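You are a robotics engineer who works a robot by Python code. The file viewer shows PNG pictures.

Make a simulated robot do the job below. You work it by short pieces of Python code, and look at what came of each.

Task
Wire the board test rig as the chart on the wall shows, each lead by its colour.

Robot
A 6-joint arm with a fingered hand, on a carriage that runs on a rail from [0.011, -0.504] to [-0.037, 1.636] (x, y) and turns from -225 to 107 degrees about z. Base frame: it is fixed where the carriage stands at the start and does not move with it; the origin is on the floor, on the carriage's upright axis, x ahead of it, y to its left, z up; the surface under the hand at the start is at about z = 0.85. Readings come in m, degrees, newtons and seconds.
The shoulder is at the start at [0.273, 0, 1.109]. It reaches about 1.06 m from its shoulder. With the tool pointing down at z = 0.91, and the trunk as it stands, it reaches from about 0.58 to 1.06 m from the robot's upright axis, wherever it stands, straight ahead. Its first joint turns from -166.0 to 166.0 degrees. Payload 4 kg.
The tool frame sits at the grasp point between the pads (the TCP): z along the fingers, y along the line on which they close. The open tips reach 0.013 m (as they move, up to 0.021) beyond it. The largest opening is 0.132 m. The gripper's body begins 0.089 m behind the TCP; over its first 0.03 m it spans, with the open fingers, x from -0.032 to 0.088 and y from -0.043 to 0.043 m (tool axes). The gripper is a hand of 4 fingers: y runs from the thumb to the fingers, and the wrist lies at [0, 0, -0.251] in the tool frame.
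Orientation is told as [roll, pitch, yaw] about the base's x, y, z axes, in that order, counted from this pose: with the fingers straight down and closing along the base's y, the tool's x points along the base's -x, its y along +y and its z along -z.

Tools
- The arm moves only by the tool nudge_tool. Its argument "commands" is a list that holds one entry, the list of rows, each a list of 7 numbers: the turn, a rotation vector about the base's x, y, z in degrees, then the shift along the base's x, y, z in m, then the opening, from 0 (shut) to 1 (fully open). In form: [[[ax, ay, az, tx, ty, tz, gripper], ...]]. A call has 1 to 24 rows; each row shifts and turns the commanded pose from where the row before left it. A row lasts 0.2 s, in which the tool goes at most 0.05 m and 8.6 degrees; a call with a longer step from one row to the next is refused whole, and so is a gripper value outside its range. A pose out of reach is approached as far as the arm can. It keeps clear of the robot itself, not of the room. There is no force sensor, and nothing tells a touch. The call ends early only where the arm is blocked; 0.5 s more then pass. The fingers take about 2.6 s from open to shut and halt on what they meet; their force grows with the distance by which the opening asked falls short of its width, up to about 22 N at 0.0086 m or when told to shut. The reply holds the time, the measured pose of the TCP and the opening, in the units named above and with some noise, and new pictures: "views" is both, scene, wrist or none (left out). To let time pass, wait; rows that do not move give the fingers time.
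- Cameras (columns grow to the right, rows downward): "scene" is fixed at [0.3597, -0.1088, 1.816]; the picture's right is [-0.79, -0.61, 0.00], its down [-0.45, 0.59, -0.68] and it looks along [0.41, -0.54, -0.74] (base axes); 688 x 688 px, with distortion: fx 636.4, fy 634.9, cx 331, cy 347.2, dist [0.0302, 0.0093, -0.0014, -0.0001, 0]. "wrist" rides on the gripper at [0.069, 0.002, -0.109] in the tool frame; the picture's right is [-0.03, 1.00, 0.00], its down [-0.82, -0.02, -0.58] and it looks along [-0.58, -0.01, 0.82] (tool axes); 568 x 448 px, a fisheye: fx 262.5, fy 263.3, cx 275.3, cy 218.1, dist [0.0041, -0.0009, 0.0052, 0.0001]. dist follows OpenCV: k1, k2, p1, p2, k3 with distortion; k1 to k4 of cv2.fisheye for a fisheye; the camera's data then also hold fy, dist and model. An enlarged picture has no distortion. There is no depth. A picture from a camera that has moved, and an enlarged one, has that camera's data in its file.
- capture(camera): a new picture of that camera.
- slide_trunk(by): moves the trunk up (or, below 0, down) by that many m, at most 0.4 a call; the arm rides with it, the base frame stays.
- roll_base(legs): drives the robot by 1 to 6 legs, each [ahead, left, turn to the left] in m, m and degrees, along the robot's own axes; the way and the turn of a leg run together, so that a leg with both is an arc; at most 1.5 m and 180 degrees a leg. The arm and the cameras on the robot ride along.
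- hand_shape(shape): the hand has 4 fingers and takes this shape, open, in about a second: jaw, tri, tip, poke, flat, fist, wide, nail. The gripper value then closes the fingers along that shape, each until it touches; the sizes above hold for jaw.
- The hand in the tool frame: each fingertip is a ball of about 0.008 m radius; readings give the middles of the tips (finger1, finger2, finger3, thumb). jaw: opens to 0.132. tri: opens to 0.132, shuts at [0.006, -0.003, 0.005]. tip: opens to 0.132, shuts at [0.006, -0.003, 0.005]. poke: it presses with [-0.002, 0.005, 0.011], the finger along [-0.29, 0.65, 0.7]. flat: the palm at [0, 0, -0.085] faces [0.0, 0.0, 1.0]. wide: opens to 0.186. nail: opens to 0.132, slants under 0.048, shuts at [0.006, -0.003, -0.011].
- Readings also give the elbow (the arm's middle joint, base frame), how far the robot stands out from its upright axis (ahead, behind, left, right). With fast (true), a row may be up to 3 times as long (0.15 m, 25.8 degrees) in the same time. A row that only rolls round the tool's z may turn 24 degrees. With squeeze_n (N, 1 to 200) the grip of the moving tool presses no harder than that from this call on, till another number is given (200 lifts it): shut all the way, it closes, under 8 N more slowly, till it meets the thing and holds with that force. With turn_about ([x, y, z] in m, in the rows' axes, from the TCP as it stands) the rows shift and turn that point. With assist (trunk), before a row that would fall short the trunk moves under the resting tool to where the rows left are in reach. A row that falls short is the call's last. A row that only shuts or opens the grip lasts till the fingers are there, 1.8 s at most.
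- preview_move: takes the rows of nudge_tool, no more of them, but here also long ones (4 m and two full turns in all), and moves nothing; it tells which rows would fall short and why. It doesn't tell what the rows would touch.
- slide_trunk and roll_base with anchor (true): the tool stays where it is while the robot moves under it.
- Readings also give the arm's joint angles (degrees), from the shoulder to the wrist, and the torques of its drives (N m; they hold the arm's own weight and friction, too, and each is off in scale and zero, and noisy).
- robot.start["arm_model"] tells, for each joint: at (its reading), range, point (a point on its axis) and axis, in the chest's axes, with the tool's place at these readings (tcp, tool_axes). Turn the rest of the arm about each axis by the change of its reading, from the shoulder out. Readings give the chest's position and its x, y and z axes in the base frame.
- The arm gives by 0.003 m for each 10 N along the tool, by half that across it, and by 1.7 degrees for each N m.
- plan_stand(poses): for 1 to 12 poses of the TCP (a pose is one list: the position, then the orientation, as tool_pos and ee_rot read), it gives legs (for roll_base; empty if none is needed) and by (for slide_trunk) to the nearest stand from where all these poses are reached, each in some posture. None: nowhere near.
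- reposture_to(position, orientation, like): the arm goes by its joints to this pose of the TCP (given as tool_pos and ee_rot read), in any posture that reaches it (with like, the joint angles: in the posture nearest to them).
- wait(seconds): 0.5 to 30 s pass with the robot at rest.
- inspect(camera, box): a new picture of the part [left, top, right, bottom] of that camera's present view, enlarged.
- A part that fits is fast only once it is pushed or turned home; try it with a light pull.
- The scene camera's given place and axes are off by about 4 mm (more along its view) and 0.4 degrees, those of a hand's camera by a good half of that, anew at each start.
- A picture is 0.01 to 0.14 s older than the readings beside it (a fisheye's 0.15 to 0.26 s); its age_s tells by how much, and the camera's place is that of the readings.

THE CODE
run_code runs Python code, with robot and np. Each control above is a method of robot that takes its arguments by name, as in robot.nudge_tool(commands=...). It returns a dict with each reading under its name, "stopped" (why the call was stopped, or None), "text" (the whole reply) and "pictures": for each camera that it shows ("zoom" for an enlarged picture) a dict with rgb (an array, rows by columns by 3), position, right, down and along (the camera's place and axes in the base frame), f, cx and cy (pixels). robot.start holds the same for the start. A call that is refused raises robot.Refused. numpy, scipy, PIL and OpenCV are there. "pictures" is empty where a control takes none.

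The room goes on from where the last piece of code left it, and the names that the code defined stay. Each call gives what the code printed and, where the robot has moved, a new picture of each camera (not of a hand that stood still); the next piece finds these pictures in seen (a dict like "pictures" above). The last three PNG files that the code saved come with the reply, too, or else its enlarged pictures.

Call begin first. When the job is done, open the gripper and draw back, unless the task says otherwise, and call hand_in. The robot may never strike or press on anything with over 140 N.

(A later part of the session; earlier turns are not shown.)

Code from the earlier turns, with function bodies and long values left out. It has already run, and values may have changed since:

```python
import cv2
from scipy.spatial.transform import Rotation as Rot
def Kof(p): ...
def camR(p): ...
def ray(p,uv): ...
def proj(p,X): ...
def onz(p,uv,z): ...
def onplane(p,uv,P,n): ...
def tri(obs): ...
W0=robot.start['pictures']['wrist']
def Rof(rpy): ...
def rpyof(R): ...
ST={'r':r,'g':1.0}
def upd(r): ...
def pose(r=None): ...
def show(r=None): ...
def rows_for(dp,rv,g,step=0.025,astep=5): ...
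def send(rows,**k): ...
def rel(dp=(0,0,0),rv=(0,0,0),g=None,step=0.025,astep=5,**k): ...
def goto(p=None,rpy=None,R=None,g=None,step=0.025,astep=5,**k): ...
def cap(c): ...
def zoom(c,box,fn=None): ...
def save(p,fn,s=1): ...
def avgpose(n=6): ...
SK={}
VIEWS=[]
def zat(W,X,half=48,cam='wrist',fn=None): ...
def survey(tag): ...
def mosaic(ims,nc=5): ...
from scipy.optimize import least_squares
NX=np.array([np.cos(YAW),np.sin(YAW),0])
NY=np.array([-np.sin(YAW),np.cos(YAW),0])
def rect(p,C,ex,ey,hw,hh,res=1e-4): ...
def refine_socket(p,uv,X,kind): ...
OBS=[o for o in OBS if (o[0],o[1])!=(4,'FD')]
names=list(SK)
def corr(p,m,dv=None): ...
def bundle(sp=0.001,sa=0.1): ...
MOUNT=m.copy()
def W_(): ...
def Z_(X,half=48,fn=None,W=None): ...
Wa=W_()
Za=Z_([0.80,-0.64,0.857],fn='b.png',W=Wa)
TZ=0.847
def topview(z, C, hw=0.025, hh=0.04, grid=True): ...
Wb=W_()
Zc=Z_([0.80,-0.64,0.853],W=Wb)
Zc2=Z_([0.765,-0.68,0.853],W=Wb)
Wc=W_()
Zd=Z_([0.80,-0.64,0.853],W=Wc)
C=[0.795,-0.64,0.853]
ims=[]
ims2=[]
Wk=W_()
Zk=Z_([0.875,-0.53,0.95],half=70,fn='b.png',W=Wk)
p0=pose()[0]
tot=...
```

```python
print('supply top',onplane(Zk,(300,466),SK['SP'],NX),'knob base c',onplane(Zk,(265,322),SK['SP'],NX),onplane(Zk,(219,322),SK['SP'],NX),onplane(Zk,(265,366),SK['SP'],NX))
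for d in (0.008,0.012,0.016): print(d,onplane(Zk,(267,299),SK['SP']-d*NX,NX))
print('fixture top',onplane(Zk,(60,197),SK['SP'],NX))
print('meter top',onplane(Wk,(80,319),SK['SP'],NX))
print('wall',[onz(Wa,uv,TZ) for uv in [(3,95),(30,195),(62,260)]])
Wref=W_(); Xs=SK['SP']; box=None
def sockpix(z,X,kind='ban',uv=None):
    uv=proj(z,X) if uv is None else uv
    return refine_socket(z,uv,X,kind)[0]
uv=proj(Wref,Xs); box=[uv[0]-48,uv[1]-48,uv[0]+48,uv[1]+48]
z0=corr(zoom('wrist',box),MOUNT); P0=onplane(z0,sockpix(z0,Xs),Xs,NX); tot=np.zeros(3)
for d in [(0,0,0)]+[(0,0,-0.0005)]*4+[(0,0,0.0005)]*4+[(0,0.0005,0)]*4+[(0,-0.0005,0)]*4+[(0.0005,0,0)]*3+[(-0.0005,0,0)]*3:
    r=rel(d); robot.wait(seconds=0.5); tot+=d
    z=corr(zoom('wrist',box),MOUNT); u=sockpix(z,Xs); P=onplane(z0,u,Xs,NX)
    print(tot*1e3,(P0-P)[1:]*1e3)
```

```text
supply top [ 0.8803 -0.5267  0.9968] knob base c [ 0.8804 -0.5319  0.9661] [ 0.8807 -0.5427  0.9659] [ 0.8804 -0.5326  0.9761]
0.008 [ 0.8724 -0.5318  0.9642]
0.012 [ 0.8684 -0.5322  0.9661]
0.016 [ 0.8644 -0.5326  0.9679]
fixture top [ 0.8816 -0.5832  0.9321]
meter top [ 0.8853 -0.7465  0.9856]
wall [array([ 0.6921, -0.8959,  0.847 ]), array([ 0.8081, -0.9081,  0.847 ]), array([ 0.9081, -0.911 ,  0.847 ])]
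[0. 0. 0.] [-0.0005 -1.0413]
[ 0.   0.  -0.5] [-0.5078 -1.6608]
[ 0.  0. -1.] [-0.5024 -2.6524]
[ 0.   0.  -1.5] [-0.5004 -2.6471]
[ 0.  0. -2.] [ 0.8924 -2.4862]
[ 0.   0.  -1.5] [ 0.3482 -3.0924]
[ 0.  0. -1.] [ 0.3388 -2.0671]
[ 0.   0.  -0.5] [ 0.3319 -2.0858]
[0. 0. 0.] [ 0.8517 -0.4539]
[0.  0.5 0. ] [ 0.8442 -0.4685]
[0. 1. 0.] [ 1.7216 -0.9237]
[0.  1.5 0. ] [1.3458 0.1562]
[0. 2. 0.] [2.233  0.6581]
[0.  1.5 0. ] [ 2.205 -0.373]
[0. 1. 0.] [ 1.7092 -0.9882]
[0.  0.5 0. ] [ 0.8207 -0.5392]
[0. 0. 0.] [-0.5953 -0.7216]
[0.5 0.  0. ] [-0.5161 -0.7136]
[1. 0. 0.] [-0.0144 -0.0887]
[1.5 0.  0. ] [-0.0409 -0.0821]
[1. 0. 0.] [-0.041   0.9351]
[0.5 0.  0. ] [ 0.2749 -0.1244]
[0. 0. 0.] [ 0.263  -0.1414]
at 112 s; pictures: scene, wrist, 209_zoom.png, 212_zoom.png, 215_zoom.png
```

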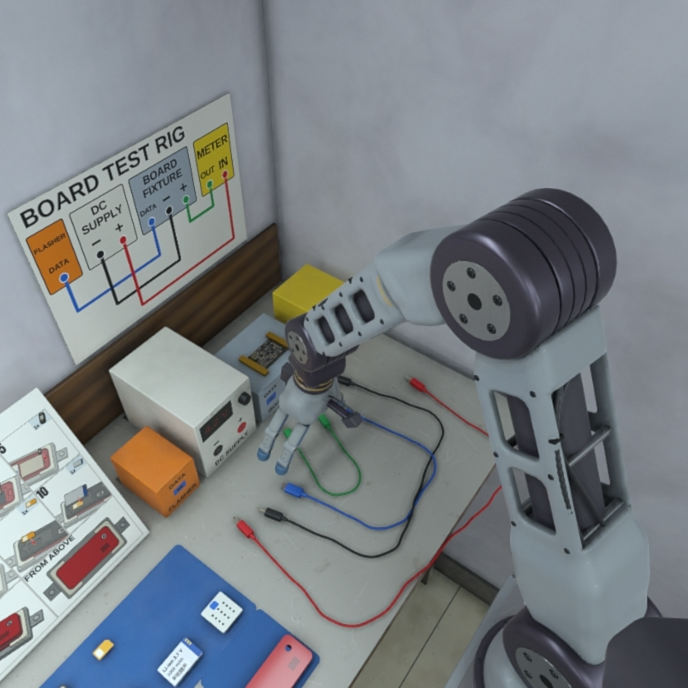

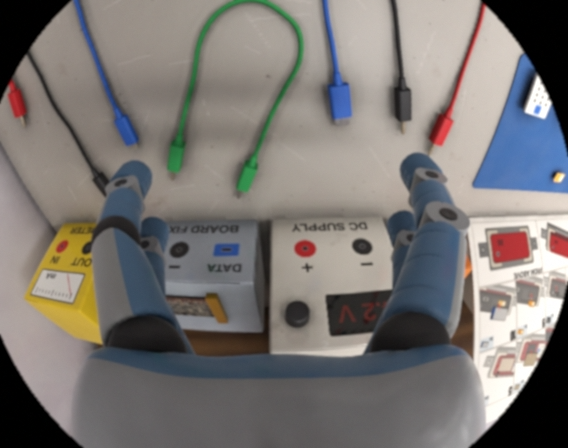

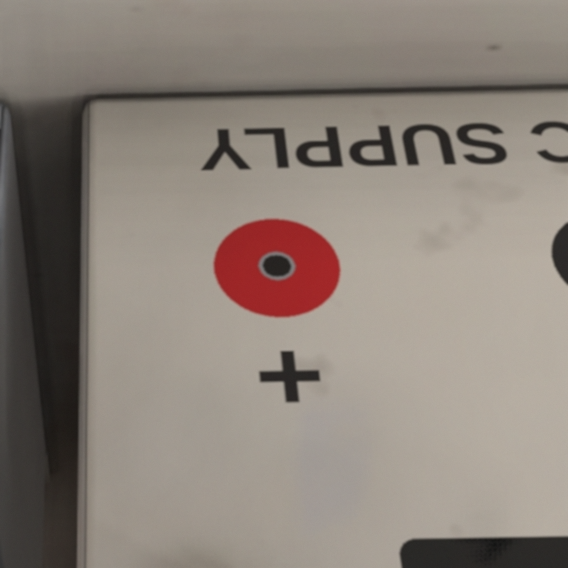

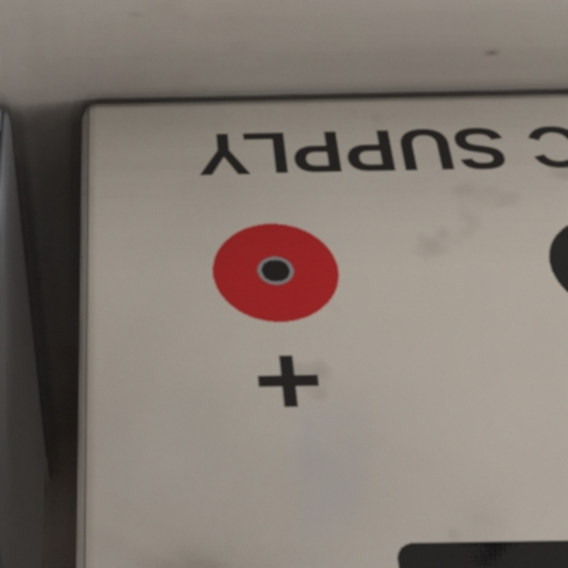

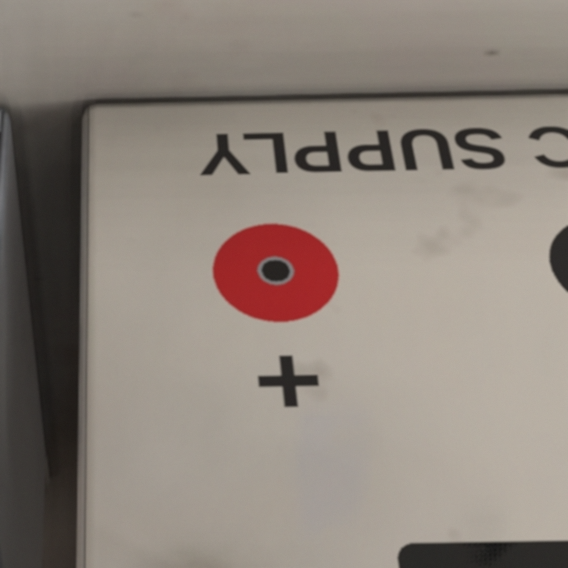

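```python
def meas(tag):
    r=upd(robot.wait(seconds=0.5))
    z=corr(zoom('wrist',box),MOUNT); u=sockpix(z,Xs); P=onplane(z0,u,Xs,NX); Pr=onplane(z,u,Xs,NX)
    print(tag,'vis',np.round((P0-P)[1:]*1e3,2),'read',np.round((pose()[0]-p0)*1e3,1),'sock by reading',np.round((Pr-Xs)[1:]*1e3,2),r['joint angles'],r['ee_rot'])
for i in range(3): meas('wait')
for i in range(4): rel((0,0,0)); meas('zero')
for i in range(8): rel((0,0.0002,0)); meas('y+.2')
for i in range(8): rel((0,0,0.0002)); meas('z+.2')
for i in range(4): rel((-0.01,0,0)); rel((0.01,0,0)); meas('back/forth')
save(np.zeros((8,8,3),np.uint8),'a.png')
```

```text
wait vis [ 0.26 -0.14] read [-0.1  0.   0.1] sock by reading [-0.86  0.09] [14.3, 21.6, 0.0, 122.4, 5.0, 26.5, -109.2] [-0.3, -9.8, 1.3]
wait vis [ 0.26 -0.14] read [-0.1  0.   0.1] sock by reading [-0.86  0.1 ] [14.3, 21.6, 0.0, 122.4, 5.0, 26.5, -109.2] [-0.3, -9.8, 1.3]
wait vis [ 0.25 -0.15] read [-0.1  0.   0.1] sock by reading [-0.85  0.11] [14.3, 21.6, 0.0, 122.4, 5.0, 26.5, -109.2] [-0.3, -9.8, 1.3]
zero vis [ 0.24 -0.15] read [-0.1  0.   0.1] sock by reading [-0.84  0.1 ] [14.3, 21.6, 0.0, 122.4, 5.0, 26.5, -109.2] [-0.3, -9.8, 1.3]
zero vis [ 0.26 -0.15] read [-0.1  0.   0.1] sock by reading [-0.86  0.1 ] [14.3, 21.6, 0.0, 122.4, 5.0, 26.5, -109.2] [-0.3, -9.8, 1.3]
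zero vis [ 0.26 -0.15] read [-0.1  0.   0.1] sock by reading [-0.86  0.1 ] [14.3, 21.6, 0.0, 122.4, 5.0, 26.5, -109.2] [-0.3, -9.8, 1.3]
zero vis [ 0.26 -0.14] read [-0.1  0.   0.1] sock by reading [-0.86  0.1 ] [14.3, 21.6, 0.0, 122.4, 5.0, 26.5, -109.2] [-0.3, -9.8, 1.3]
y+.2 vis [ 0.25 -0.15] read [-0.1  0.   0.1] sock by reading [-0.85  0.1 ] [14.3, 21.6, 0.0, 122.4, 5.0, 26.5, -109.2] [-0.3, -9.8, 1.3]
y+.2 vis [ 0.26 -0.15] read [-0.1  0.   0.1] sock by reading [-0.86  0.1 ] [14.3, 21.6, 0.0, 122.4, 5.0, 26.5, -109.2] [-0.3, -9.8, 1.3]
y+.2 vis [ 0.26 -1.17] read [-0.8 -0.3 -1.1] sock by reading [ 0.04 -0.03] [14.3, 21.7, 0.0, 122.5, 5.0, 26.4, -109.2] [-0.3, -9.8, 1.3]
y+.2 vis [ 0.25 -1.14] read [-0.8 -0.3 -1.1] sock by reading [ 0.06 -0.03] [14.3, 21.7, 0.0, 122.5, 5.0, 26.4, -109.2] [-0.3, -9.8, 1.3]
y+.2 vis [ 1.64 -0.96] read [-1.   1.4 -0.8] sock by reading [-0.48  0.37] [14.1, 21.7, 0.0, 122.5, 5.0, 26.4, -109.0] [-0.3, -9.8, 1.3]
y+.2 vis [1.61 0.05] read [-1.3  0.9  0.8] sock by reading [0.5  1.73] [14.1, 21.6, 0.0, 122.5, 5.0, 26.5, -109.0] [-0.3, -9.8, 1.3]
y+.2 vis [ 1.63 -0.99] read [-1.   1.2  0.4] sock by reading [1.32 0.37] [14.1, 21.7, 0.0, 122.5, 5.0, 26.4, -109.0] [-0.3, -9.8, 1.3]
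y+.2 vis [ 1.62 -0.96] read [-1.   1.2  0.4] sock by reading [1.33 0.37] [14.1, 21.7, 0.0, 122.5, 5.0, 26.4, -109.0] [-0.3, -9.8, 1.3]
z+.2 vis [ 1.62 -0.95] read [-1.   1.2  0.4] sock by reading [1.33 0.38] [14.1, 21.7, 0.0, 122.5, 5.0, 26.4, -109.0] [-0.3, -9.8, 1.3]
z+.2 vis [ 1.62 -0.95] read [-1.   1.2  0.4] sock by reading [1.33 0.37] [14.1, 21.7, 0.0, 122.5, 5.0, 26.4, -109.0] [-0.3, -9.8, 1.3]
z+.2 vis [ 1.62 -0.95] read [-1.   1.2  0.4] sock by reading [1.33 0.38] [14.1, 21.7, 0.0, 122.5, 5.0, 26.4, -109.0] [-0.3, -9.8, 1.3]
z+.2 vis [ 2.51 -0.43] read [-2.4  1.5  0.1] sock by reading [0.23 0.86] [14.0, 21.5, 0.0, 122.6, 4.9, 26.5, -108.9] [-0.3, -9.8, 1.3]
z+.2 vis [ 2.5  -0.42] read [-2.4  1.5  0.1] sock by reading [0.25 0.86] [14.0, 21.5, 0.0, 122.6, 4.9, 26.5, -108.9] [-0.3, -9.8, 1.3]
z+.2 vis [2.46 0.63] read [-1.3  2.3  1.2] sock by reading [-0.94  0.37] [14.0, 21.4, 0.0, 122.5, 4.9, 26.6, -108.9] [-0.3, -9.8, 1.3]
z+.2 vis [2.47 0.6 ] read [-1.3  2.3  1.2] sock by reading [-0.94  0.4 ] [14.0, 21.4, 0.0, 122.5, 4.9, 26.6, -108.9] [-0.3, -9.8, 1.3]
z+.2 vis [2.49 0.6 ] read [-1.3  2.3  1.2] sock by reading [-0.96  0.39] [14.0, 21.4, 0.0, 122.5, 4.9, 26.6, -108.9] [-0.3, -9.8, 1.3]
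back/forth vis [1.57 1.92] read [-0.3  1.2  1.5] sock by reading [ 0.05 -0.64] [14.1, 21.4, 0.0, 122.4, 4.9, 26.8, -109.0] [-0.4, -9.8, 1.3]
back/forth vis [ 1.52 -0.46] read [-1.   1.1  1.4] sock by reading [-0.07 -0.27] [14.2, 21.4, 0.0, 122.6, 5.0, 26.5, -109.1] [-0.2, -9.8, 1.3]
back/forth vis [ 1.49 -0.56] read [-2.4  0.9  1. ] sock by reading [-0.09 -0.3 ] [14.2, 21.4, 0.0, 122.7, 5.0, 26.5, -109.1] [-0.3, -9.7, 1.3]
back/forth vis [ 0.8  -2.59] read [-2.6  0.1 -1. ] sock by reading [0.39 1.03] [14.3, 21.7, 0.0, 122.7, 5.1, 26.2, -109.3] [-0.3, -9.9, 1.3]
at 137 s; pictures: scene, wrist, a.png
```

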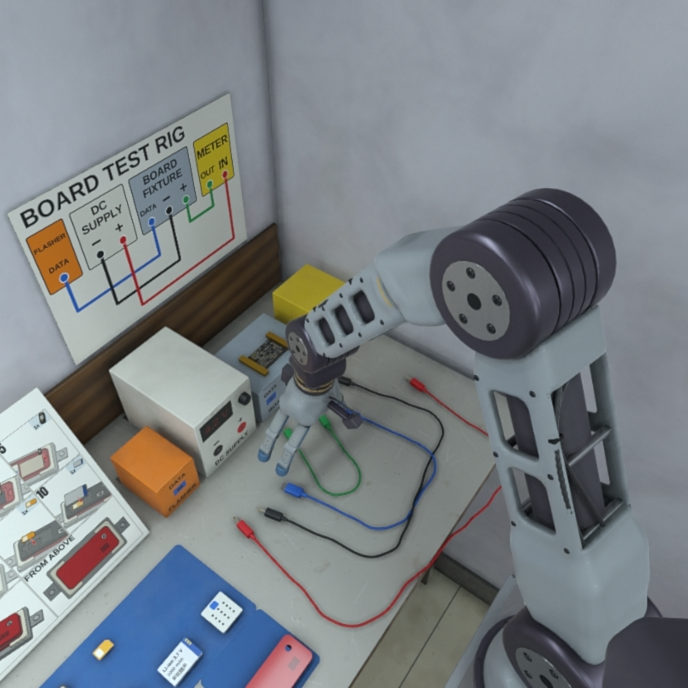

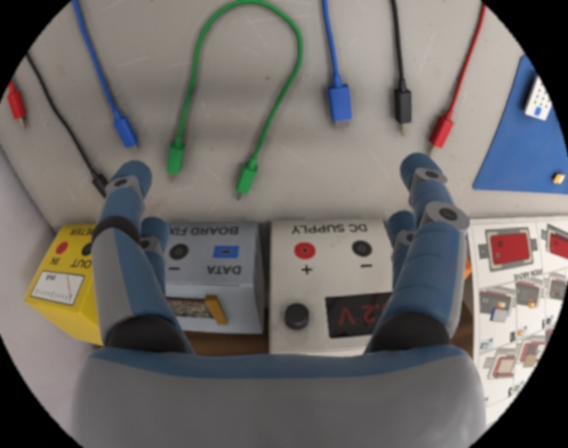

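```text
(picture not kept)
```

```python
from scipy.spatial import ConvexHull
def rrect(w,h,r,n=6):
    P=[]
    for k,(sy,sz) in enumerate([(1,1),(-1,1),(-1,-1),(1,-1)]):
        for a in np.linspace(k*np.pi/2,(k+1)*np.pi/2,n):
            P.append([sy*(w/2-r)+r*np.cos(a),sz*(h/2-r)+r*np.sin(a)])
    return np.array(P)
def ring(x,w,h,r): 
    q=rrect(w,h,r); return np.c_[np.full(len(q),x),q]
def parts(D):
    body=np.vstack([ring(0,D['w'],D['h'],D['r']),ring(-D['L'],D['w'],D['h'],D['r'])])
    pw,ph,pr,pl,tl,ti=D['pw'],D['ph'],D['pr'],D['pl'],D['tl'],D['ti']
    pin=np.vstack([ring(0,pw,ph,pr),ring(pl-tl,pw,ph,pr),ring(pl,pw-2*ti,ph-2*ti,max(pr-ti,1e-5))])
    a,b=D['ra'],D['rb']; rel_=np.vstack([ring(-D['L'],2*a,2*a,a),ring(-D['L']-D['rl'],2*b,2*b,b)])
    return dict(body=body,pin=pin,rel=rel_)
BAN=dict(w=0.013,h=0.013,r=0.0035,L=0.028,pw=0.004,ph=0.004,pr=0.002,pl=0.016,tl=0.003,ti=0.001,ra=0.004,rb=0.0025,rl=0.010)
def Rp(e): return Rot.from_euler('xyz',e,degrees=True).as_matrix()
def hull2(p,V):
    uv=proj(p,V); h=ConvexHull(uv); return uv[h.vertices],h.vertices
def overlay(p,D,o,R,im=None,col=(255,255,0),s=1,which=('body','pin','rel')):
    im=(p['rgb'].copy() if s==1 else cv2.resize(p['rgb'],None,fx=s,fy=s,interpolation=cv2.INTER_CUBIC)) if im is None else im
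    for k,V in parts(D).items():
        if k not in which: continue
        uv,_=hull2(p,o+V@R.T); uv=(uv+0.5)*s-0.5
        cv2.polylines(im,[np.round(uv*16).astype(np.int32)],True,col,1,cv2.LINE_AA,4)
    return im
def score(im,col):
    f=im.astype(np.float32); r,g,b=f[...,0],f[...,1],f[...,2]; s=r+g+b+20
    if col=='green': return (g-0.5*(r+b))/s*3/0.55
    if col=='red': return (r-0.5*(g+b))/s*3/1.1
    if col=='blue': return (b-0.5*(r+g))/s*3/0.9
    if col=='black': return 1-np.clip((np.maximum(np.maximum(r,g),b)-45)/70,-0.2,1.2)
def inside(poly,pts,margin=0):
    c=poly.astype(np.float32).reshape(-1,1,2)
    return np.array([cv2.pointPolygonTest(c,(float(u),float(v)),True)>-margin for u,v in pts])
def edges(p,D,o,R,col,rng=8,part='body',spacing=5,occ=None):
    P=parts(D); H={k:hull2(p,o+V@R.T) for k,V in P.items()}
    uv,idx=H[part]; V=P[part][idx]; c=uv.mean(0); pts=[];nrm=[];X=[]
    for i in range(len(uv)):
        j=(i+1)%len(uv); d=uv[j]-uv[i]; L=np.linalg.norm(d)
        if L<1e-6: continue
        n=np.array([d[1],-d[0]])/L
        if n@(uv[i]-c)<0: n=-n
        k=int(L//spacing)
        ts=(np.arange(k)+0.5)/k if k else ([0.5] if L>2 else [])
        for t in ts: pts.append(uv[i]+t*d);nrm.append(n);X.append(V[i]+t*(V[j]-V[i]))
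    pts,nrm,X=map(np.array,(pts,nrm,X)); ok=np.ones(len(pts),bool)
    for k in H:
        if k!=part and not(part=='body' and k=='pin' and col!='black'): ok&=~inside(H[k][0],pts,3)
    if occ is not None:
        for poly in occ: ok&=~inside(poly,pts,2)
    pts,nrm,X=pts[ok],nrm[ok],X[ok]
    if len(pts)==0: return pts,nrm,X
    t=np.arange(-rng-3,rng+3.01,0.25); S=pts[:,None,:]+t[None,:,None]*nrm[:,None,:]
    f=cv2.GaussianBlur(p['rgb'].astype(np.float32),(0,0),0.7); prof=0
    tang=np.c_[-nrm[:,1],nrm[:,0]]
    for q in (-1.5,0,1.5):
        Sq=(S+q*tang[:,None,:]).astype(np.float32); prof=prof+cv2.remap(f,Sq[...,0],Sq[...,1],cv2.INTER_LINEAR,borderMode=cv2.BORDER_REPLICATE)/3
    k=10; a=prof[:,:-2*k]; b=prof[:,2*k:]; tt=t[k:-k]
    g=np.linalg.norm(prof[:,k+3:len(t)-k+3]-prof[:,k-3:len(t)-k-3],axis=2)
    if part=='pin': w=np.ones_like(g)
    else:
        sa,sb=score(a,col),score(b,col); w=np.clip((sa-sb)/0.4,0,1)*(sa>0.5)
    g2=g*w*np.exp(-0.5*(tt/(1.5*rng))**2); i=g2.argmax(1); good=(g2.max(1)>6)&(i>0)&(i<len(tt)-1)
    e=pts+tt[i][:,None]*nrm
    return e[good],nrm[good],X[good]
def fitplug(views,D,o,e,col,sig=(0.01,0.01,0.01,20,20,20),rngs=(20,10,5,3),pin=False,occ=None,prior=None,verbose=True):
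    x0=np.r_[o,e].astype(float); x=x0.copy(); sig=np.array(sig); xp=x0 if prior is None else np.array(prior)
    for it,rng in enumerate(rngs):
        E=[]
        for vi,p in enumerate(views):
            for part in ['body']+(['pin'] if pin and it>=2 else []):
                q=edges(p,D,x[:3],Rp(x[3:]),col,rng,part,occ=None if occ is None else occ[vi])
                if len(q[0])>1: E.append((p,)+q)
        def res(x):
            out=[np.sum((proj(p,x[:3]+X@Rp(x[3:]).T)-ee)*n,1)/1.5 for p,ee,n,X in E]
            return np.concatenate(out)
        def full(x):
            r=res(x); c=max(rng/6,0.5); r=np.sign(r)*c*np.sqrt(np.log1p((r/c)**2))
            return np.r_[r,(x-xp)/sig]
        s=least_squares(full,x,x_scale=np.r_[[1e-3]*3,[1]*3]); x=s.x
    r=res(x)*1.5; cov=np.linalg.inv(s.jac.T@s.jac)
    if verbose: print('fit',x[:3],x[3:].round(1),'n',len(r),'med|r| %.2f mean %.2f'%(np.median(abs(r)),np.median(r)),'sd',(np.sqrt(np.diag(cov))*[1e3,1e3,1e3,1,1,1]).round(2))
    return x[:3],x[3:],E,r
ims=[]
for z in (Za,Zc,Zd):
    o,e,E,rr=fitplug([z],BAN,[0.805,-0.649,TZ+0.0065],[0,0,-21],'green',sig=(0.01,0.01,0.002,0.1,0.1,20))
    im=overlay(z,BAN,o,Rp(e))
    for q in E:
        for u in q[1]: cv2.circle(im,tuple(np.round(u).astype(int)),1,(255,0,0),-1)
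    ims.append(im)
save(np.hstack(ims),'a.png')
```

```text
fit [ 0.8046 -0.6487  0.8557] [ -0.    0.  -21.4] n 111 med|r| 0.25 mean -0.21 sd [0.21 0.07 0.41 0.1  0.1  0.15]
fit [ 0.8033 -0.6475  0.8541] [ -0.   -0.  -21.4] n 111 med|r| 0.18 mean -0.03 sd [0.09 0.04 0.51 0.1  0.1  0.15]
fit [ 0.8047 -0.6483  0.8575] [ -0.    0.  -21.5] n 114 med|r| 0.14 mean -0.12 sd [0.22 0.2  0.51 0.1  0.1  0.19]
at 137 s; pictures: a.png
```

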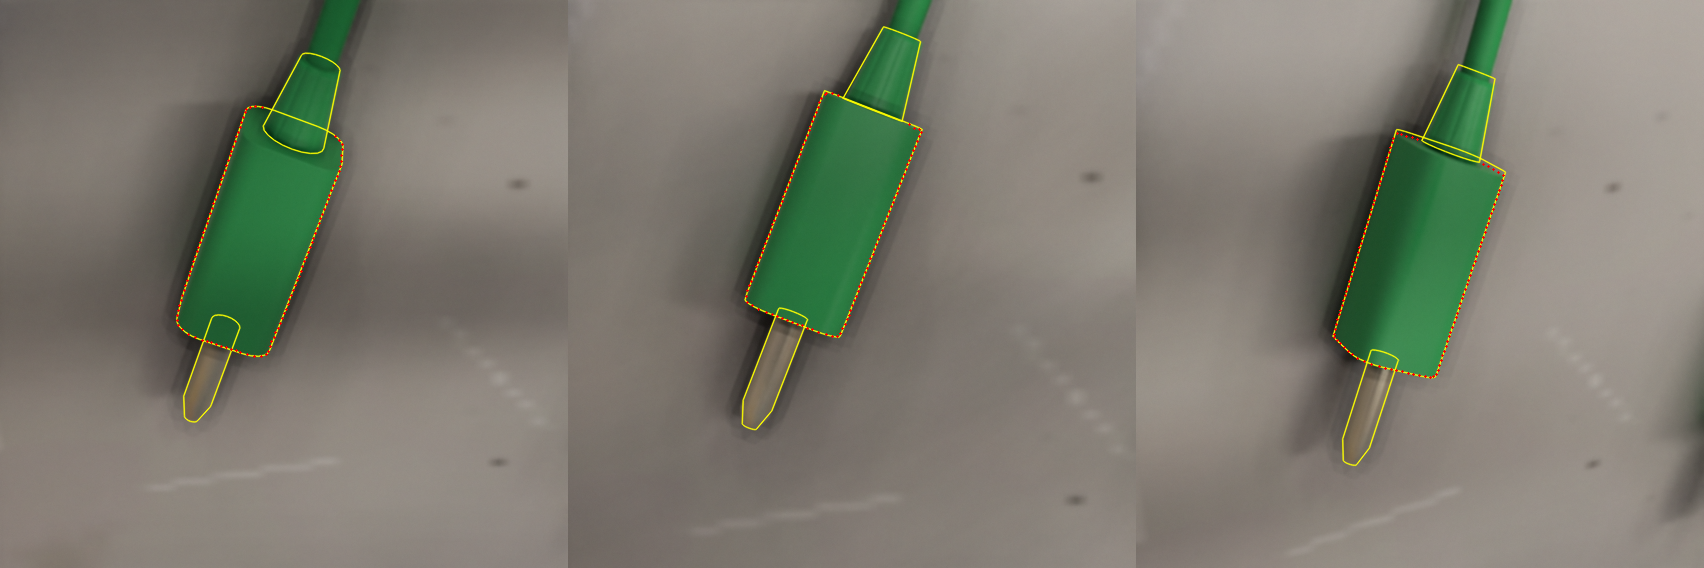

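```python
def fitdims(views,D,poses,col,keys,zprior=None):
    D=dict(D); poses=[np.array(q,float) for q in poses]
    for it in range(3):
        Es=[]
        for p,q in zip(views,poses):
            ee,n,X=edges(p,D,q[:3],Rp(q[3:]),col,6 if it==0 else 4); Es.append((ee,n))
        def res(x):
            D2=dict(D); D2.update({k:v*1e-3 for k,v in zip(keys,x)}); out=[]; V=parts(D2)['body']
            for i,(p,(ee,n)) in enumerate(zip(views,Es)):
                q=x[len(keys)+4*i:len(keys)+4*i+4]; uv=proj(p,q[:3]*1e-3+V@Rp([0,0,q[3]]).T); h=ConvexHull(uv)
                out.append((ee@h.equations[:,:2].T+h.equations[:,2]).max(1))
                out.append([(q[2]*1e-3-TZ-D2['h']/2)/0.001*0.5])
            return np.concatenate(out)
        x0=np.r_[[D[k]*1e3 for k in keys],np.concatenate([np.r_[q[:3]*1e3,q[5]] for q in poses])]
        s=least_squares(res,x0,loss='soft_l1',f_scale=0.5); x=s.x
        D.update({k:v*1e-3 for k,v in zip(keys,x)})
        poses=[np.r_[x[len(keys)+4*i:len(keys)+4*i+3]*1e-3,0,0,x[len(keys)+4*i+3]] for i in range(len(views))]
    print({k:round(D[k]*1e3,2) for k in keys},np.array(poses),np.median(abs(s.fun))); return D,poses
D,ps=fitdims([Za,Zc,Zd],BAN,[[0.8046,-0.6487,0.8557,0,0,-21.4],[0.8033,-0.6475,0.8541,0,0,-21.4],[0.8047,-0.6483,0.8565,0,0,-21.4]],'green',['w','h','r'])
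# scene calibration
goto([0.70,-0.72,1.12],[0,0,1.3]); show()
S=cap('scene'); SO=[]; ims=[]
for n in names:
    X=SK[n]; uv=proj(S,X)+[-2,2]; z=zoom('scene',[uv[0]-57,uv[1]-57,uv[0]+57,uv[1]+57])
    u0=proj(z,X+[0,-0.008,-0.003])
    u,sz,im=refine_socket(z,u0,X,'usb' if n in('FL','FD') else 'ban'); print(n,sz,onplane(z,u,X,NX)-X); SO.append((n,z,u)); ims.append(cv2.resize(im,(280,224)))
save(mosaic(ims,4),'a.png')
zoom('scene',[330,270,560,500],'b.png')
```

```text
{'w': np.float64(13.11), 'h': np.float64(13.17), 'r': np.float64(3.23)} [[  0.8053  -0.6489   0.8543   0.       0.     -21.4065]
 [  0.8035  -0.6475   0.8524   0.       0.     -21.3319]
 [  0.8061  -0.647    0.8541   0.       0.     -21.5364]] 0.11889103657143707
t 139.7 p [0.7017, -0.717, 1.1241] rpy [0.4, 0.0, 1.6] w 0.1307 q [33.9, 14.7, 0.0, 102.1, 0.4, 63.4, -124.8]
FL (np.float64(26.5), np.float64(16.900000000000002)) [ 0.0002 -0.0097  0.0055]
SM (np.float64(22.1), np.float64(21.700000000000003)) [ 0.0002 -0.0089  0.0047]
SP (np.float64(22.3), np.float64(21.8)) [ 0.0002 -0.0089  0.004 ]
FP (np.float64(22.3), np.float64(21.900000000000002)) [ 0.0002 -0.0095  0.0021]
MO (np.float64(22.0), np.float64(21.8)) [ 0.0002 -0.0097  0.0016]
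MI (np.float64(22.0), np.float64(21.900000000000002)) [ 0.0002 -0.0098  0.0013]
FD (np.float64(26.200000000000003), np.float64(16.2)) [ 0.0002 -0.0091  0.0032]
FM (np.float64(22.1), np.float64(21.8)) [ 0.0002 -0.009   0.0029]
at 140 s; pictures: scene, wrist, a.png, b.png
```

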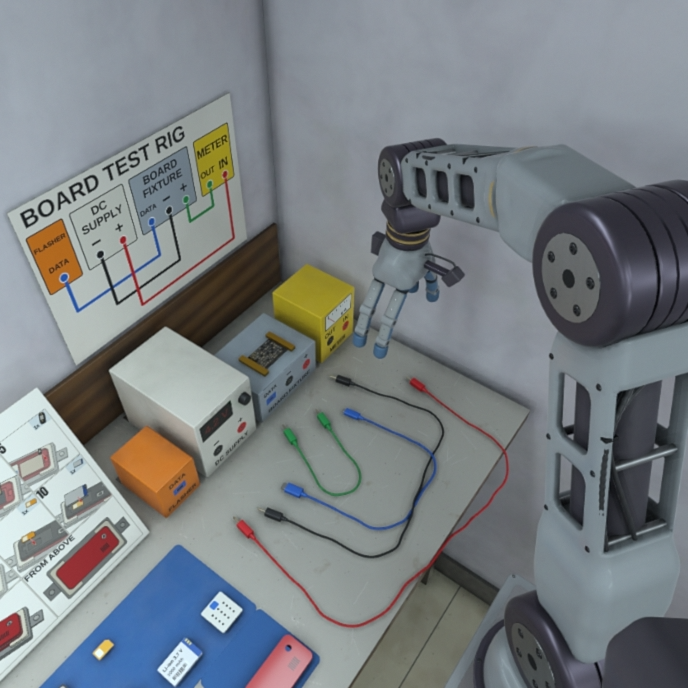

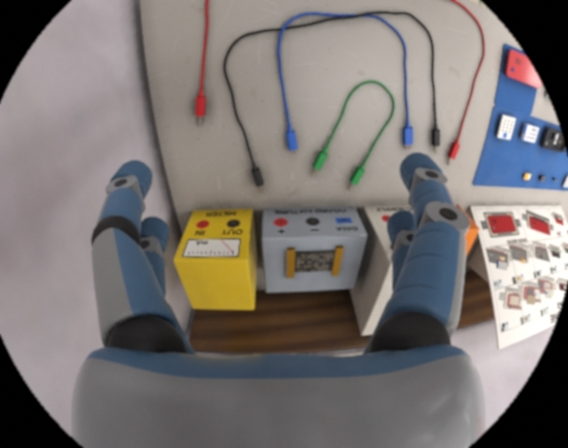

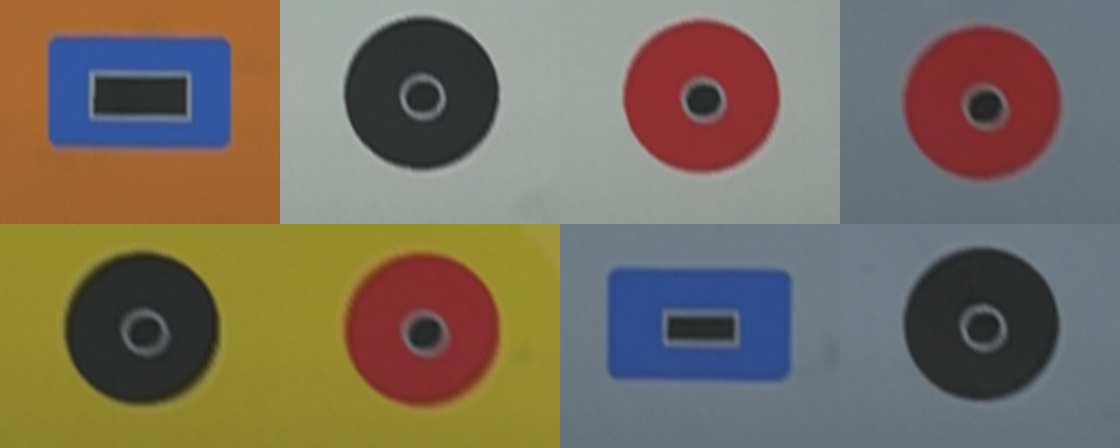

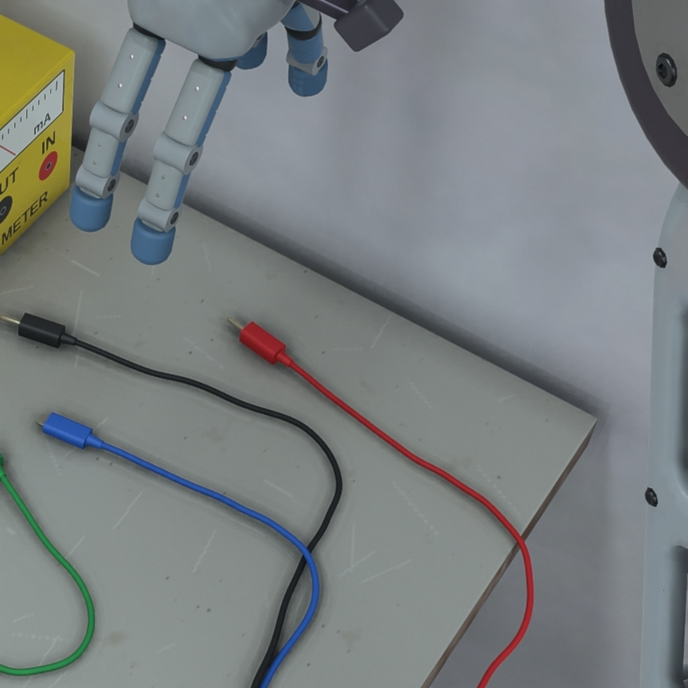

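```python
BAN.update(w=0.01305,h=0.01305,r=0.0032)
zs=zoom('scene',[324-57,420-57,324+57,420+57])
o,e,E,rr=fitplug([zs],BAN,[0.804,-0.657,TZ+0.0065],[0,0,-21.4],'green',sig=(0.01,0.01,0.0001,0.1,0.1,2),rngs=(30,15,8,4,3))
ug=proj(zs,o); Xg=np.array([0.8048,-0.6478,TZ+0.0065])
def res(m):
    out=[m[:3]/0.005,m[3:]/np.radians(0.4)]
    for n,z,u in SO: out.append((proj(corr(z,m),SK[n]-0*NX)-u)/1.0)
    out.append((proj(corr(zs,m),Xg)-ug)/2.5)
    return np.concatenate(out)
s=least_squares(res,np.zeros(6),x_scale=1e-3); SM_=s.x; print(SM_[:3]*1e3,np.degrees(SM_[3:]),s.fun.round(1))
def S_(): return corr(cap('scene'),SM_)
def ZS_(X,half=57,fn=None):
    uv=proj(Sc,X); return corr(zoom('scene',[uv[0]-half,uv[1]-half,uv[0]+half,uv[1]+half],fn),SM_)
Sc=S_()
for uv in [(530,409),(440,365),(365,325)]:
    P=onz(Sc,uv,TZ); print('table edge',P,P@NY)
W0c=corr(W0,MOUNT)
P,d=tri([(Sc,(75,366)),(W0c,(230,332))]); print('chart corner',P,d,P@NX)
for uv in [(272,170),(264,30),(276,215)]:
    Q=onplane(Sc,uv,P,NX); print('room corner',Q,Q@NY)
p,R=pose()
zw=ZS_(p-0.21*R[:,2],half=90)
im=zw['rgb'].copy()
q1=ST['r']['joint angles'][0]; hd=np.radians(0.6-q1); ax=np.array([-np.sin(hd),np.cos(hd),0]); wc=p-0.251*R[:,2]
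for t in (0,0.03,0.04,0.05,0.06,0.07,-0.05,-0.06):
    u=proj(zw,wc+t*ax); cv2.circle(im,tuple(np.round(u).astype(int)),3,(255,0,0) if t==0 else (255,255,0),-1)
save(im,'a.png')
```

```text
fit [ 0.8076 -0.658   0.8535] [ -0.   0. -22.] n 51 med|r| 0.03 mean 0.03 sd [0.15 0.17 0.1  0.1  0.1  0.56]
[-0.7608  2.1151 -8.1   ] [-0.2151 -0.2199 -0.3078] [-0.2  0.4 -1.6 -0.5 -0.5 -0.8 -0.5  0.5  0.5 -0.2  0.1 -0.3 -0.5 -0.1 -0.2  0.1  0.2 -0.  -0.2 -0.   0.2 -0.   0.9  0.4]
table edge [ 0.5037 -0.9073  0.847 ] -0.918375241368776
table edge [ 0.6954 -0.8974  0.847 ] -0.9128190509518549
table edge [ 0.8806 -0.896   0.847 ] -0.9155884904729539
chart corner [ 1.1144 -0.3889  1.014 ] [0.0022 0.0022] 1.1053957462393467
room corner [ 1.126  -0.9036  1.124 ] -0.9287198267186632
room corner [ 1.1262 -0.9111  1.3839] -0.9362703072975882
room corner [ 1.1261 -0.905   1.016 ] -0.9301663433270798
at 140 s; pictures: a.png
```

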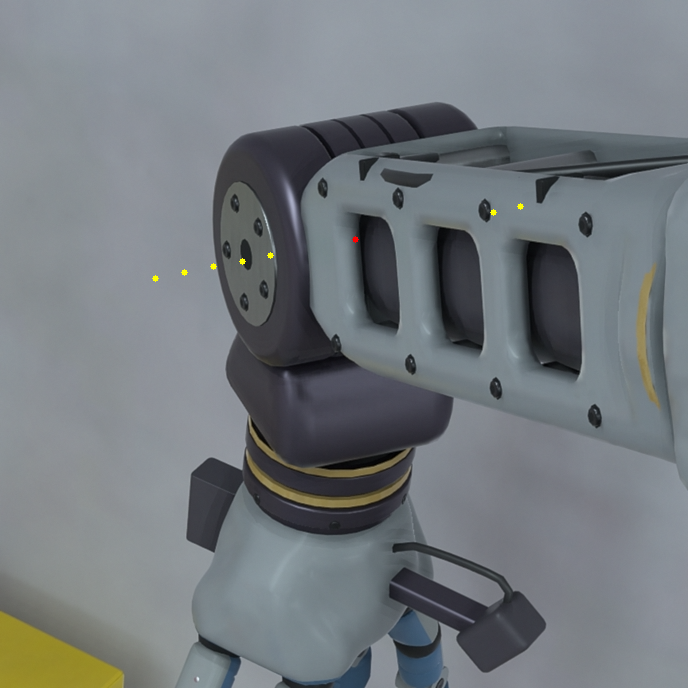

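```python
CMD={'p':pose()[0].copy(),'R':pose()[1].copy()}
def mv(p=None,rpy=None,R=None,dp=None,g=None,step=0.02,astep=4,learn=0.25,settle=True,**k):
    if rpy is not None: R=Rof(rpy)
    R=CMD['R'] if R is None else R
    p=CMD['p']+(0 if dp is None else np.array(dp)) if p is None else np.array(p,float)
    rv=Rot.from_matrix(R@CMD['R'].T).as_rotvec(degrees=True)
    r=rel(p-CMD['p'],rv,g,step,astep,**k)
    CMD['p']=p.copy(); CMD['R']=R.copy()
    if r.get('stopped'):
        CMD['p'],CMD['R']=pose(); print(r['text']); return r
    if settle: r=upd(robot.wait(seconds=0.5))
    pm,Rm=pose(); err=pm-p; er=Rot.from_matrix(Rm@R.T).as_rotvec()
    if np.linalg.norm(err)>0.005 or np.degrees(np.linalg.norm(er))>1.5: print('LARGE ERR',err,np.degrees(er))
    elif learn:
        CMD['p']=p+learn*err; CMD['R']=Rot.from_rotvec(learn*er).as_matrix()@R
    return r
def grip(w,n=2,**k):
    g=float(np.clip(w/0.132,0,1)); ST['g']=g
    for i in range(n): r=upd(robot.nudge_tool(commands=[[[0,0,0,0,0,0,g]]],**k))
    return r
def tq(n=4):
    return np.mean([robot.nudge_tool(commands=[[[0,0,0,0,0,0,ST['g']]]])['joint torques'] for i in range(n)],0)
AM=robot.start['arm_model']
def jac(q,r=None):
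    r=r or ST['r']; T=np.eye(3);t=np.zeros(3);ax=[];pt=[]
    for i in range(7):
        a=np.array(AM['axis'][i]);P=np.array(AM['point'][i]); ax.append(T@a);pt.append(T@P+t)
        if np.linalg.norm(a)>0:
            Q=Rot.from_rotvec(a/np.linalg.norm(a)*np.radians(q[i]-AM['at'][i])).as_matrix(); t=T@(P-Q@P)+t; T=T@Q
    tcp=T@np.array(AM['tcp'])+t; C=np.array(r['chest axes']).T
    J=np.array([C@np.cross(a,tcp-P) for a,P in zip(ax,pt)]).T
    return J,C@tcp+np.array(r['chest position'])
def force(t0,n=4):
    # force that the hand exerts on the world
    J,_=jac(ST['r']['joint angles']); d=tq(n)-t0; w=1/np.array([0.2,0.2,1e9,0.15,0.08,0.06,0.04])
    return np.linalg.lstsq(J.T*w[:,None],d*w,rcond=None)[0]
def axis(yaw): return np.array([np.cos(np.radians(yaw)),np.sin(np.radians(yaw)),0])
def hover(o,yaw,back=0.019,z=0.895,w=0.03):
    p=np.array(o)-(back+0.018)*axis(yaw); p[2]=z
    return mv(p,[0,0,yaw],g=w/0.132)
mv([0.77,-0.634,0.95],[0,0,-21.4],g=0.03/0.132); grip(0.03)
hover([0.8048,-0.6478,0],-21.4); show()
W=W_(); Z=Z_(np.array([0.8048,-0.6478,0.8535])-0.012*axis(-21.4),half=60,W=W)
o,e,E,rr=fitplug([Z],BAN,[0.8048,-0.6478,TZ+0.0065],[0,0,-21.4],'green',sig=(0.01,0.01,0.001,0.1,0.1,20))
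save(overlay(Z,BAN,o,Rp(e)),'a.png'); print(jac(ST['r']['joint angles'])[1])
```

```text
t 144.9 p [0.7714, -0.6349, 0.8948] rpy [0.0, 0.1, -21.7] w 0.0292 q [21.8, 35.2, 0.0, 110.0, -0.2, 34.9, -89.3]
fit [ 0.8059 -0.6499  0.8539] [  0.    0.  -21.5] n 98 med|r| 0.24 mean -0.02 sd [0.23 0.12 0.37 0.1  0.1  0.18]
[ 0.7717 -0.6354  0.8956]
at 145 s; pictures: scene, wrist, a.png
```

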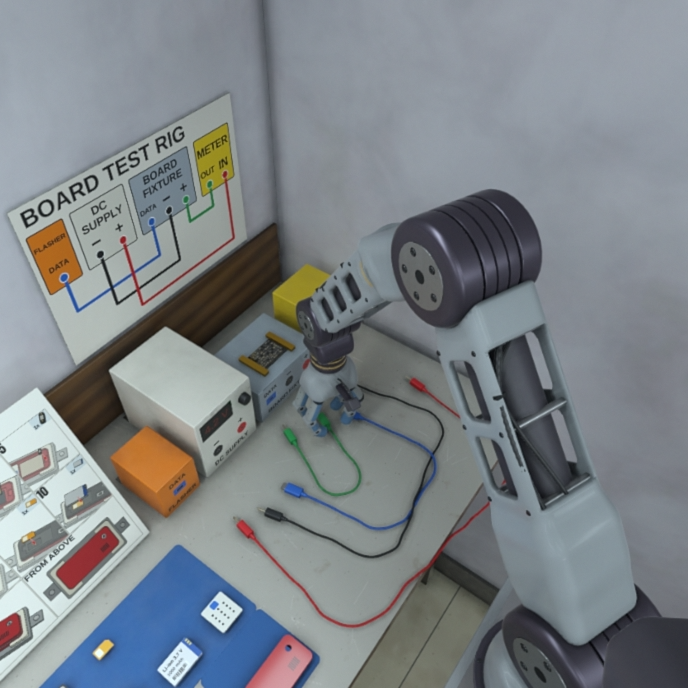

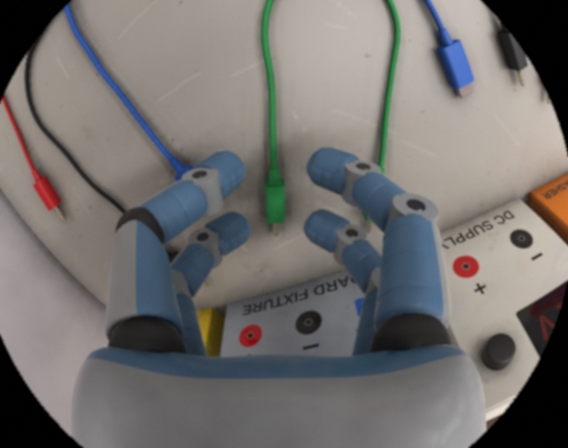

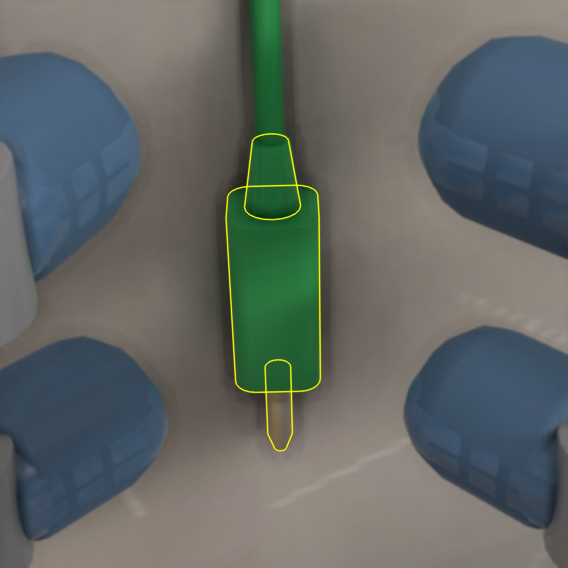

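```python
def drawtips(z,im,r=None):
    r=r or ST['r']; p,R=pose(r)
    for t in r['fingertips']:
        c=p+R@np.array(t); u=proj(z,c); rad=0.008*z['f']/((c-z['position'])@z['along'])
        cv2.circle(im,tuple(np.round(u).astype(int)),int(round(rad)),(255,0,255),1,cv2.LINE_AA)
    return im
save(drawtips(Z,Z['rgb'].copy()),'a.png')
hover(o,e[2],z=0.868); t0=tq(6); show()
for i in range(10):
    mv(dp=[0,0,-0.001],learn=0); F=force(t0); print(CMD['p'][2].round(4),ST['r']['tool_pos'],F.round(1),np.array(ST['r']['fingertips'])[:,2])
    if F[2]<-2.5: break
W=W_(); Z=Z_(o-0.012*axis(-21.4),half=60,W=W)
o2,e2,E,rr=fitplug([Z],BAN,o,e,'green',sig=(0.01,0.01,0.001,0.1,0.1,20))
p,R=pose(); print('plug in tool',(o2-p)@R)
save(drawtips(Z,overlay(Z,BAN,o2,Rp(e2))),'b.png')
```

```text
t 146.2 p [0.77, -0.6379, 0.8661] rpy [0.0, 0.1, -21.7] w 0.0292 q [22.2, 38.3, 0.0, 110.2, -0.3, 31.7, -89.7]
0.8665 [0.7694, -0.6391, 0.8658] [-0.   0.1  0. ] [0.0046 0.0051 0.0047 0.0053]
0.8655 [0.7694, -0.6375, 0.8641] [-0.   0.1 -0.2] [0.0046 0.0048 0.0047 0.0053]
0.8645 [0.771, -0.637, 0.8636] [-0.1  0.6 -2.3] [0.0046 0.0047 0.0047 0.0053]
0.8635 [0.7711, -0.6367, 0.8636] [ 0.1 -0.2 -4.9] [0.005  0.0047 0.0047 0.0053]
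fit [ 0.8059 -0.6492  0.8528] [  0.    0.  -21.4] n 110 med|r| 0.23 mean -0.00 sd [0.21 0.1  0.26 0.1  0.1  0.14]
plug in tool [-0.037   0.0013  0.0108]
at 157 s; pictures: scene, wrist, a.png, b.png
```

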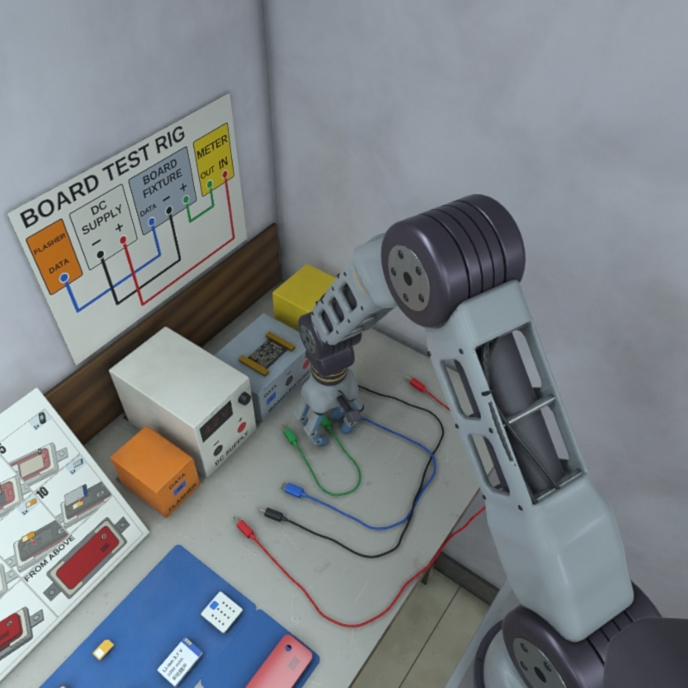

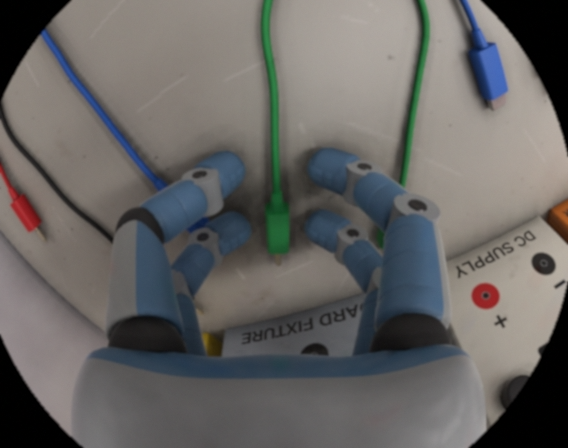

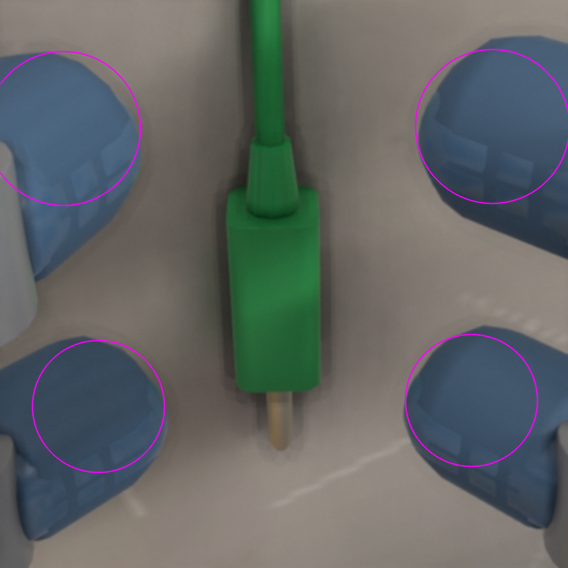

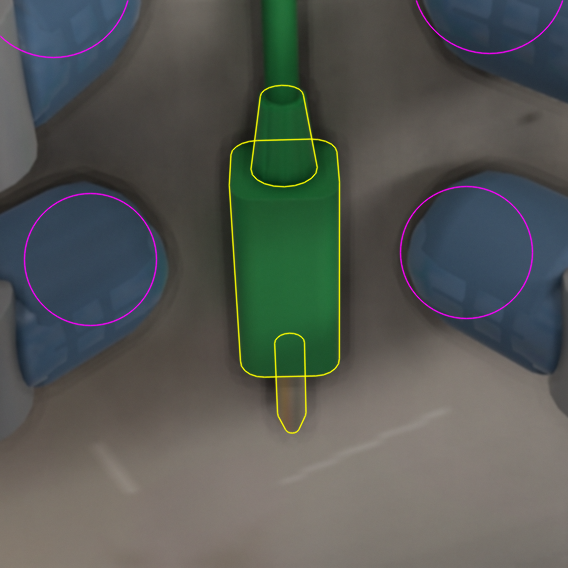

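```python
mv(dp=[0,0,0.0012],learn=0)
OLD=MOUNT.copy()
def uncorr(p,m):
    q=dict(p); R=camR(p)@Rot.from_rotvec(m[3:6]).as_matrix().T; q['position']=np.array(p['position'])-R@m[:3]; q['right'],q['down'],q['along']=R.T; return q
# plug positions relative to camera
PO=[]
for z,q in [(Za,ps[0]),(Zc,ps[1]),(Zd,ps[2]),(Z,np.r_[o2,e2])]:
    oo,ee,_,_=fitplug([z],BAN,q[:3],q[3:],'green',sig=(0.01,0.01,0.003,0.1,0.1,20))
    PO.append((uncorr(z,OLD),(oo-z['position'])@camR(z)))
ztouch=0.8640
def bundle2():
    nv=len(VIEWS)
    def un(x): return x[:6],x[6:6+6*nv].reshape(nv,6),x[6+6*nv:-3].reshape(-1,3),x[-3:]
    def res(x):
        m,dv,X,G=un(x); out=[m[:2]/0.002,[m[2]/0.004],m[3:]/np.radians(0.25),(dv[:,:3]/0.0006).ravel(),(dv[:,3:]/np.radians(0.07)).ravel()]
        for vi,n,z,uv in OBS:
            o,d=ray(corr(z,m,dv[vi]),uv); v=X[names.index(n)]-o
            out.append(np.cross(d,v/np.linalg.norm(v))/0.0006)
        out.append((X[:,2]-X[:,2].mean())/0.0003); out.append((X@NX-(X@NX).mean())/0.0005)
        for z,c in PO:
            q=corr(z,m); out.append((q['position']+camR(q)@c-G)/0.0007)
        tz=X[:,2].mean()-0.045
        out.append([(G[2]-0.0065-tz)/0.0003,(ztouch-0.013-tz)/0.0006])
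        return np.concatenate(out)
    x0=np.r_[np.zeros(6+6*nv),np.array([SK[n] for n in names]).ravel(),o2]
    s=least_squares(res,x0,x_scale=1e-3); m,dv,X,G=un(s.x)
    print('cost',s.cost,'mount mm',m[:3]*1e3,'deg',np.degrees(m[3:]),'G',G,s.fun[-14:].round(1))
    for n,x in zip(names,X): print(n,x,'along',x@NX,'lat',x@NY)
    return m,dv,X,G
m,dv,X,G=bundle2()
MOUNT=m.copy()
for n,x in zip(names,X): SK[n]=x.copy()
TZ=X[:,2].mean()-0.045; FACE=np.mean(X@NX); print(TZ,FACE)
Xg=G
s=least_squares(res,np.zeros(6),x_scale=1e-3); SM_=s.x; print(SM_[:3]*1e3,np.degrees(SM_[3:]),s.fun.round(1)); Sc=S_()
W=W_(); Z=Z_(G-0.02*axis(-21.4),half=70,W=W)
o2,e2,E,rr=fitplug([Z],BAN,G,e,'green',sig=(0.01,0.01,0.001,0.1,0.1,20))
p,R=pose(); print('plug in tool',(o2-p)@R)
save(drawtips(Z,overlay(Z,BAN,o2,Rp(e2))),'b.png')
```

```text
fit [ 0.805  -0.6488  0.8548] [ -0.    0.  -21.4] n 114 med|r| 0.25 mean -0.03 sd [0.19 0.06 0.38 0.1  0.1  0.15]
fit [ 0.8034 -0.6475  0.853 ] [ -0.   -0.  -21.4] n 111 med|r| 0.02 mean -0.00 sd [0.09 0.04 0.51 0.1  0.1  0.15]
fit [ 0.8059 -0.6472  0.8546] [ -0.   -0.  -21.5] n 115 med|r| 0.22 mean 0.00 sd [0.14 0.15 0.36 0.1  0.1  0.19]
fit [ 0.806  -0.6492  0.8527] [  0.    0.  -21.4] n 110 med|r| 0.25 mean -0.02 sd [0.21 0.09 0.26 0.1  0.1  0.14]
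cost 10.289234496157995 mount mm [-1.138  -0.4999 -4.7907] deg [-0.0791  0.1003  0.1792] G [ 0.8039 -0.6494  0.8573] [-0.5 -0.7  1.7 -0.5  1.3 -0.3  0.8 -0.5  0.2  0.2 -0.2 -1.3  0.1  0.3]
FL [ 0.8747 -0.3711  0.8957] along 0.8661597094432729 lat -0.3907196899885685
SM [ 0.8767 -0.4617  0.8958] along 0.8660368806840892 lat -0.4813112743921191
SP [ 0.878  -0.5217  0.8959] along 0.8660601000202224 lat -0.5413364775820702
FP [ 0.8823 -0.7058  0.8958] along 0.8661747496048023 lat -0.7254768309991544
MO [ 0.8839 -0.7829  0.8958] along 0.8660634538064234 lat -0.8026122771747402
MI [ 0.885  -0.835   0.8957] along 0.8659550337796518 lat -0.854714566794525
FD [ 0.8799 -0.6018  0.8958] along 0.8661218141266905 lat -0.6214782464912186
FM [ 0.881  -0.6539  0.8958] along 0.8660492271002158 lat -0.6736134924581281
0.8508015472896807 0.8660776210706711
[-0.646   1.727  -9.7453] [-0.1315 -0.1239 -0.3439] [-0.1  0.3 -1.9 -0.3 -0.3 -0.9 -0.6  0.8  0.4 -0.2  0.2 -0.3 -0.5 -0.  -0.1  0.2  0.2  0.1 -0.  -0.   0.4 -0.1  0.3 -0.8]
fit [ 0.8039 -0.6495  0.8565] [  0.    0.  -21.3] n 95 med|r| 0.25 mean 0.00 sd [0.25 0.11 0.31 0.1  0.1  0.18]
plug in tool [-0.0352  0.0002  0.0071]
at 158 s; pictures: scene, wrist, b.png
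```

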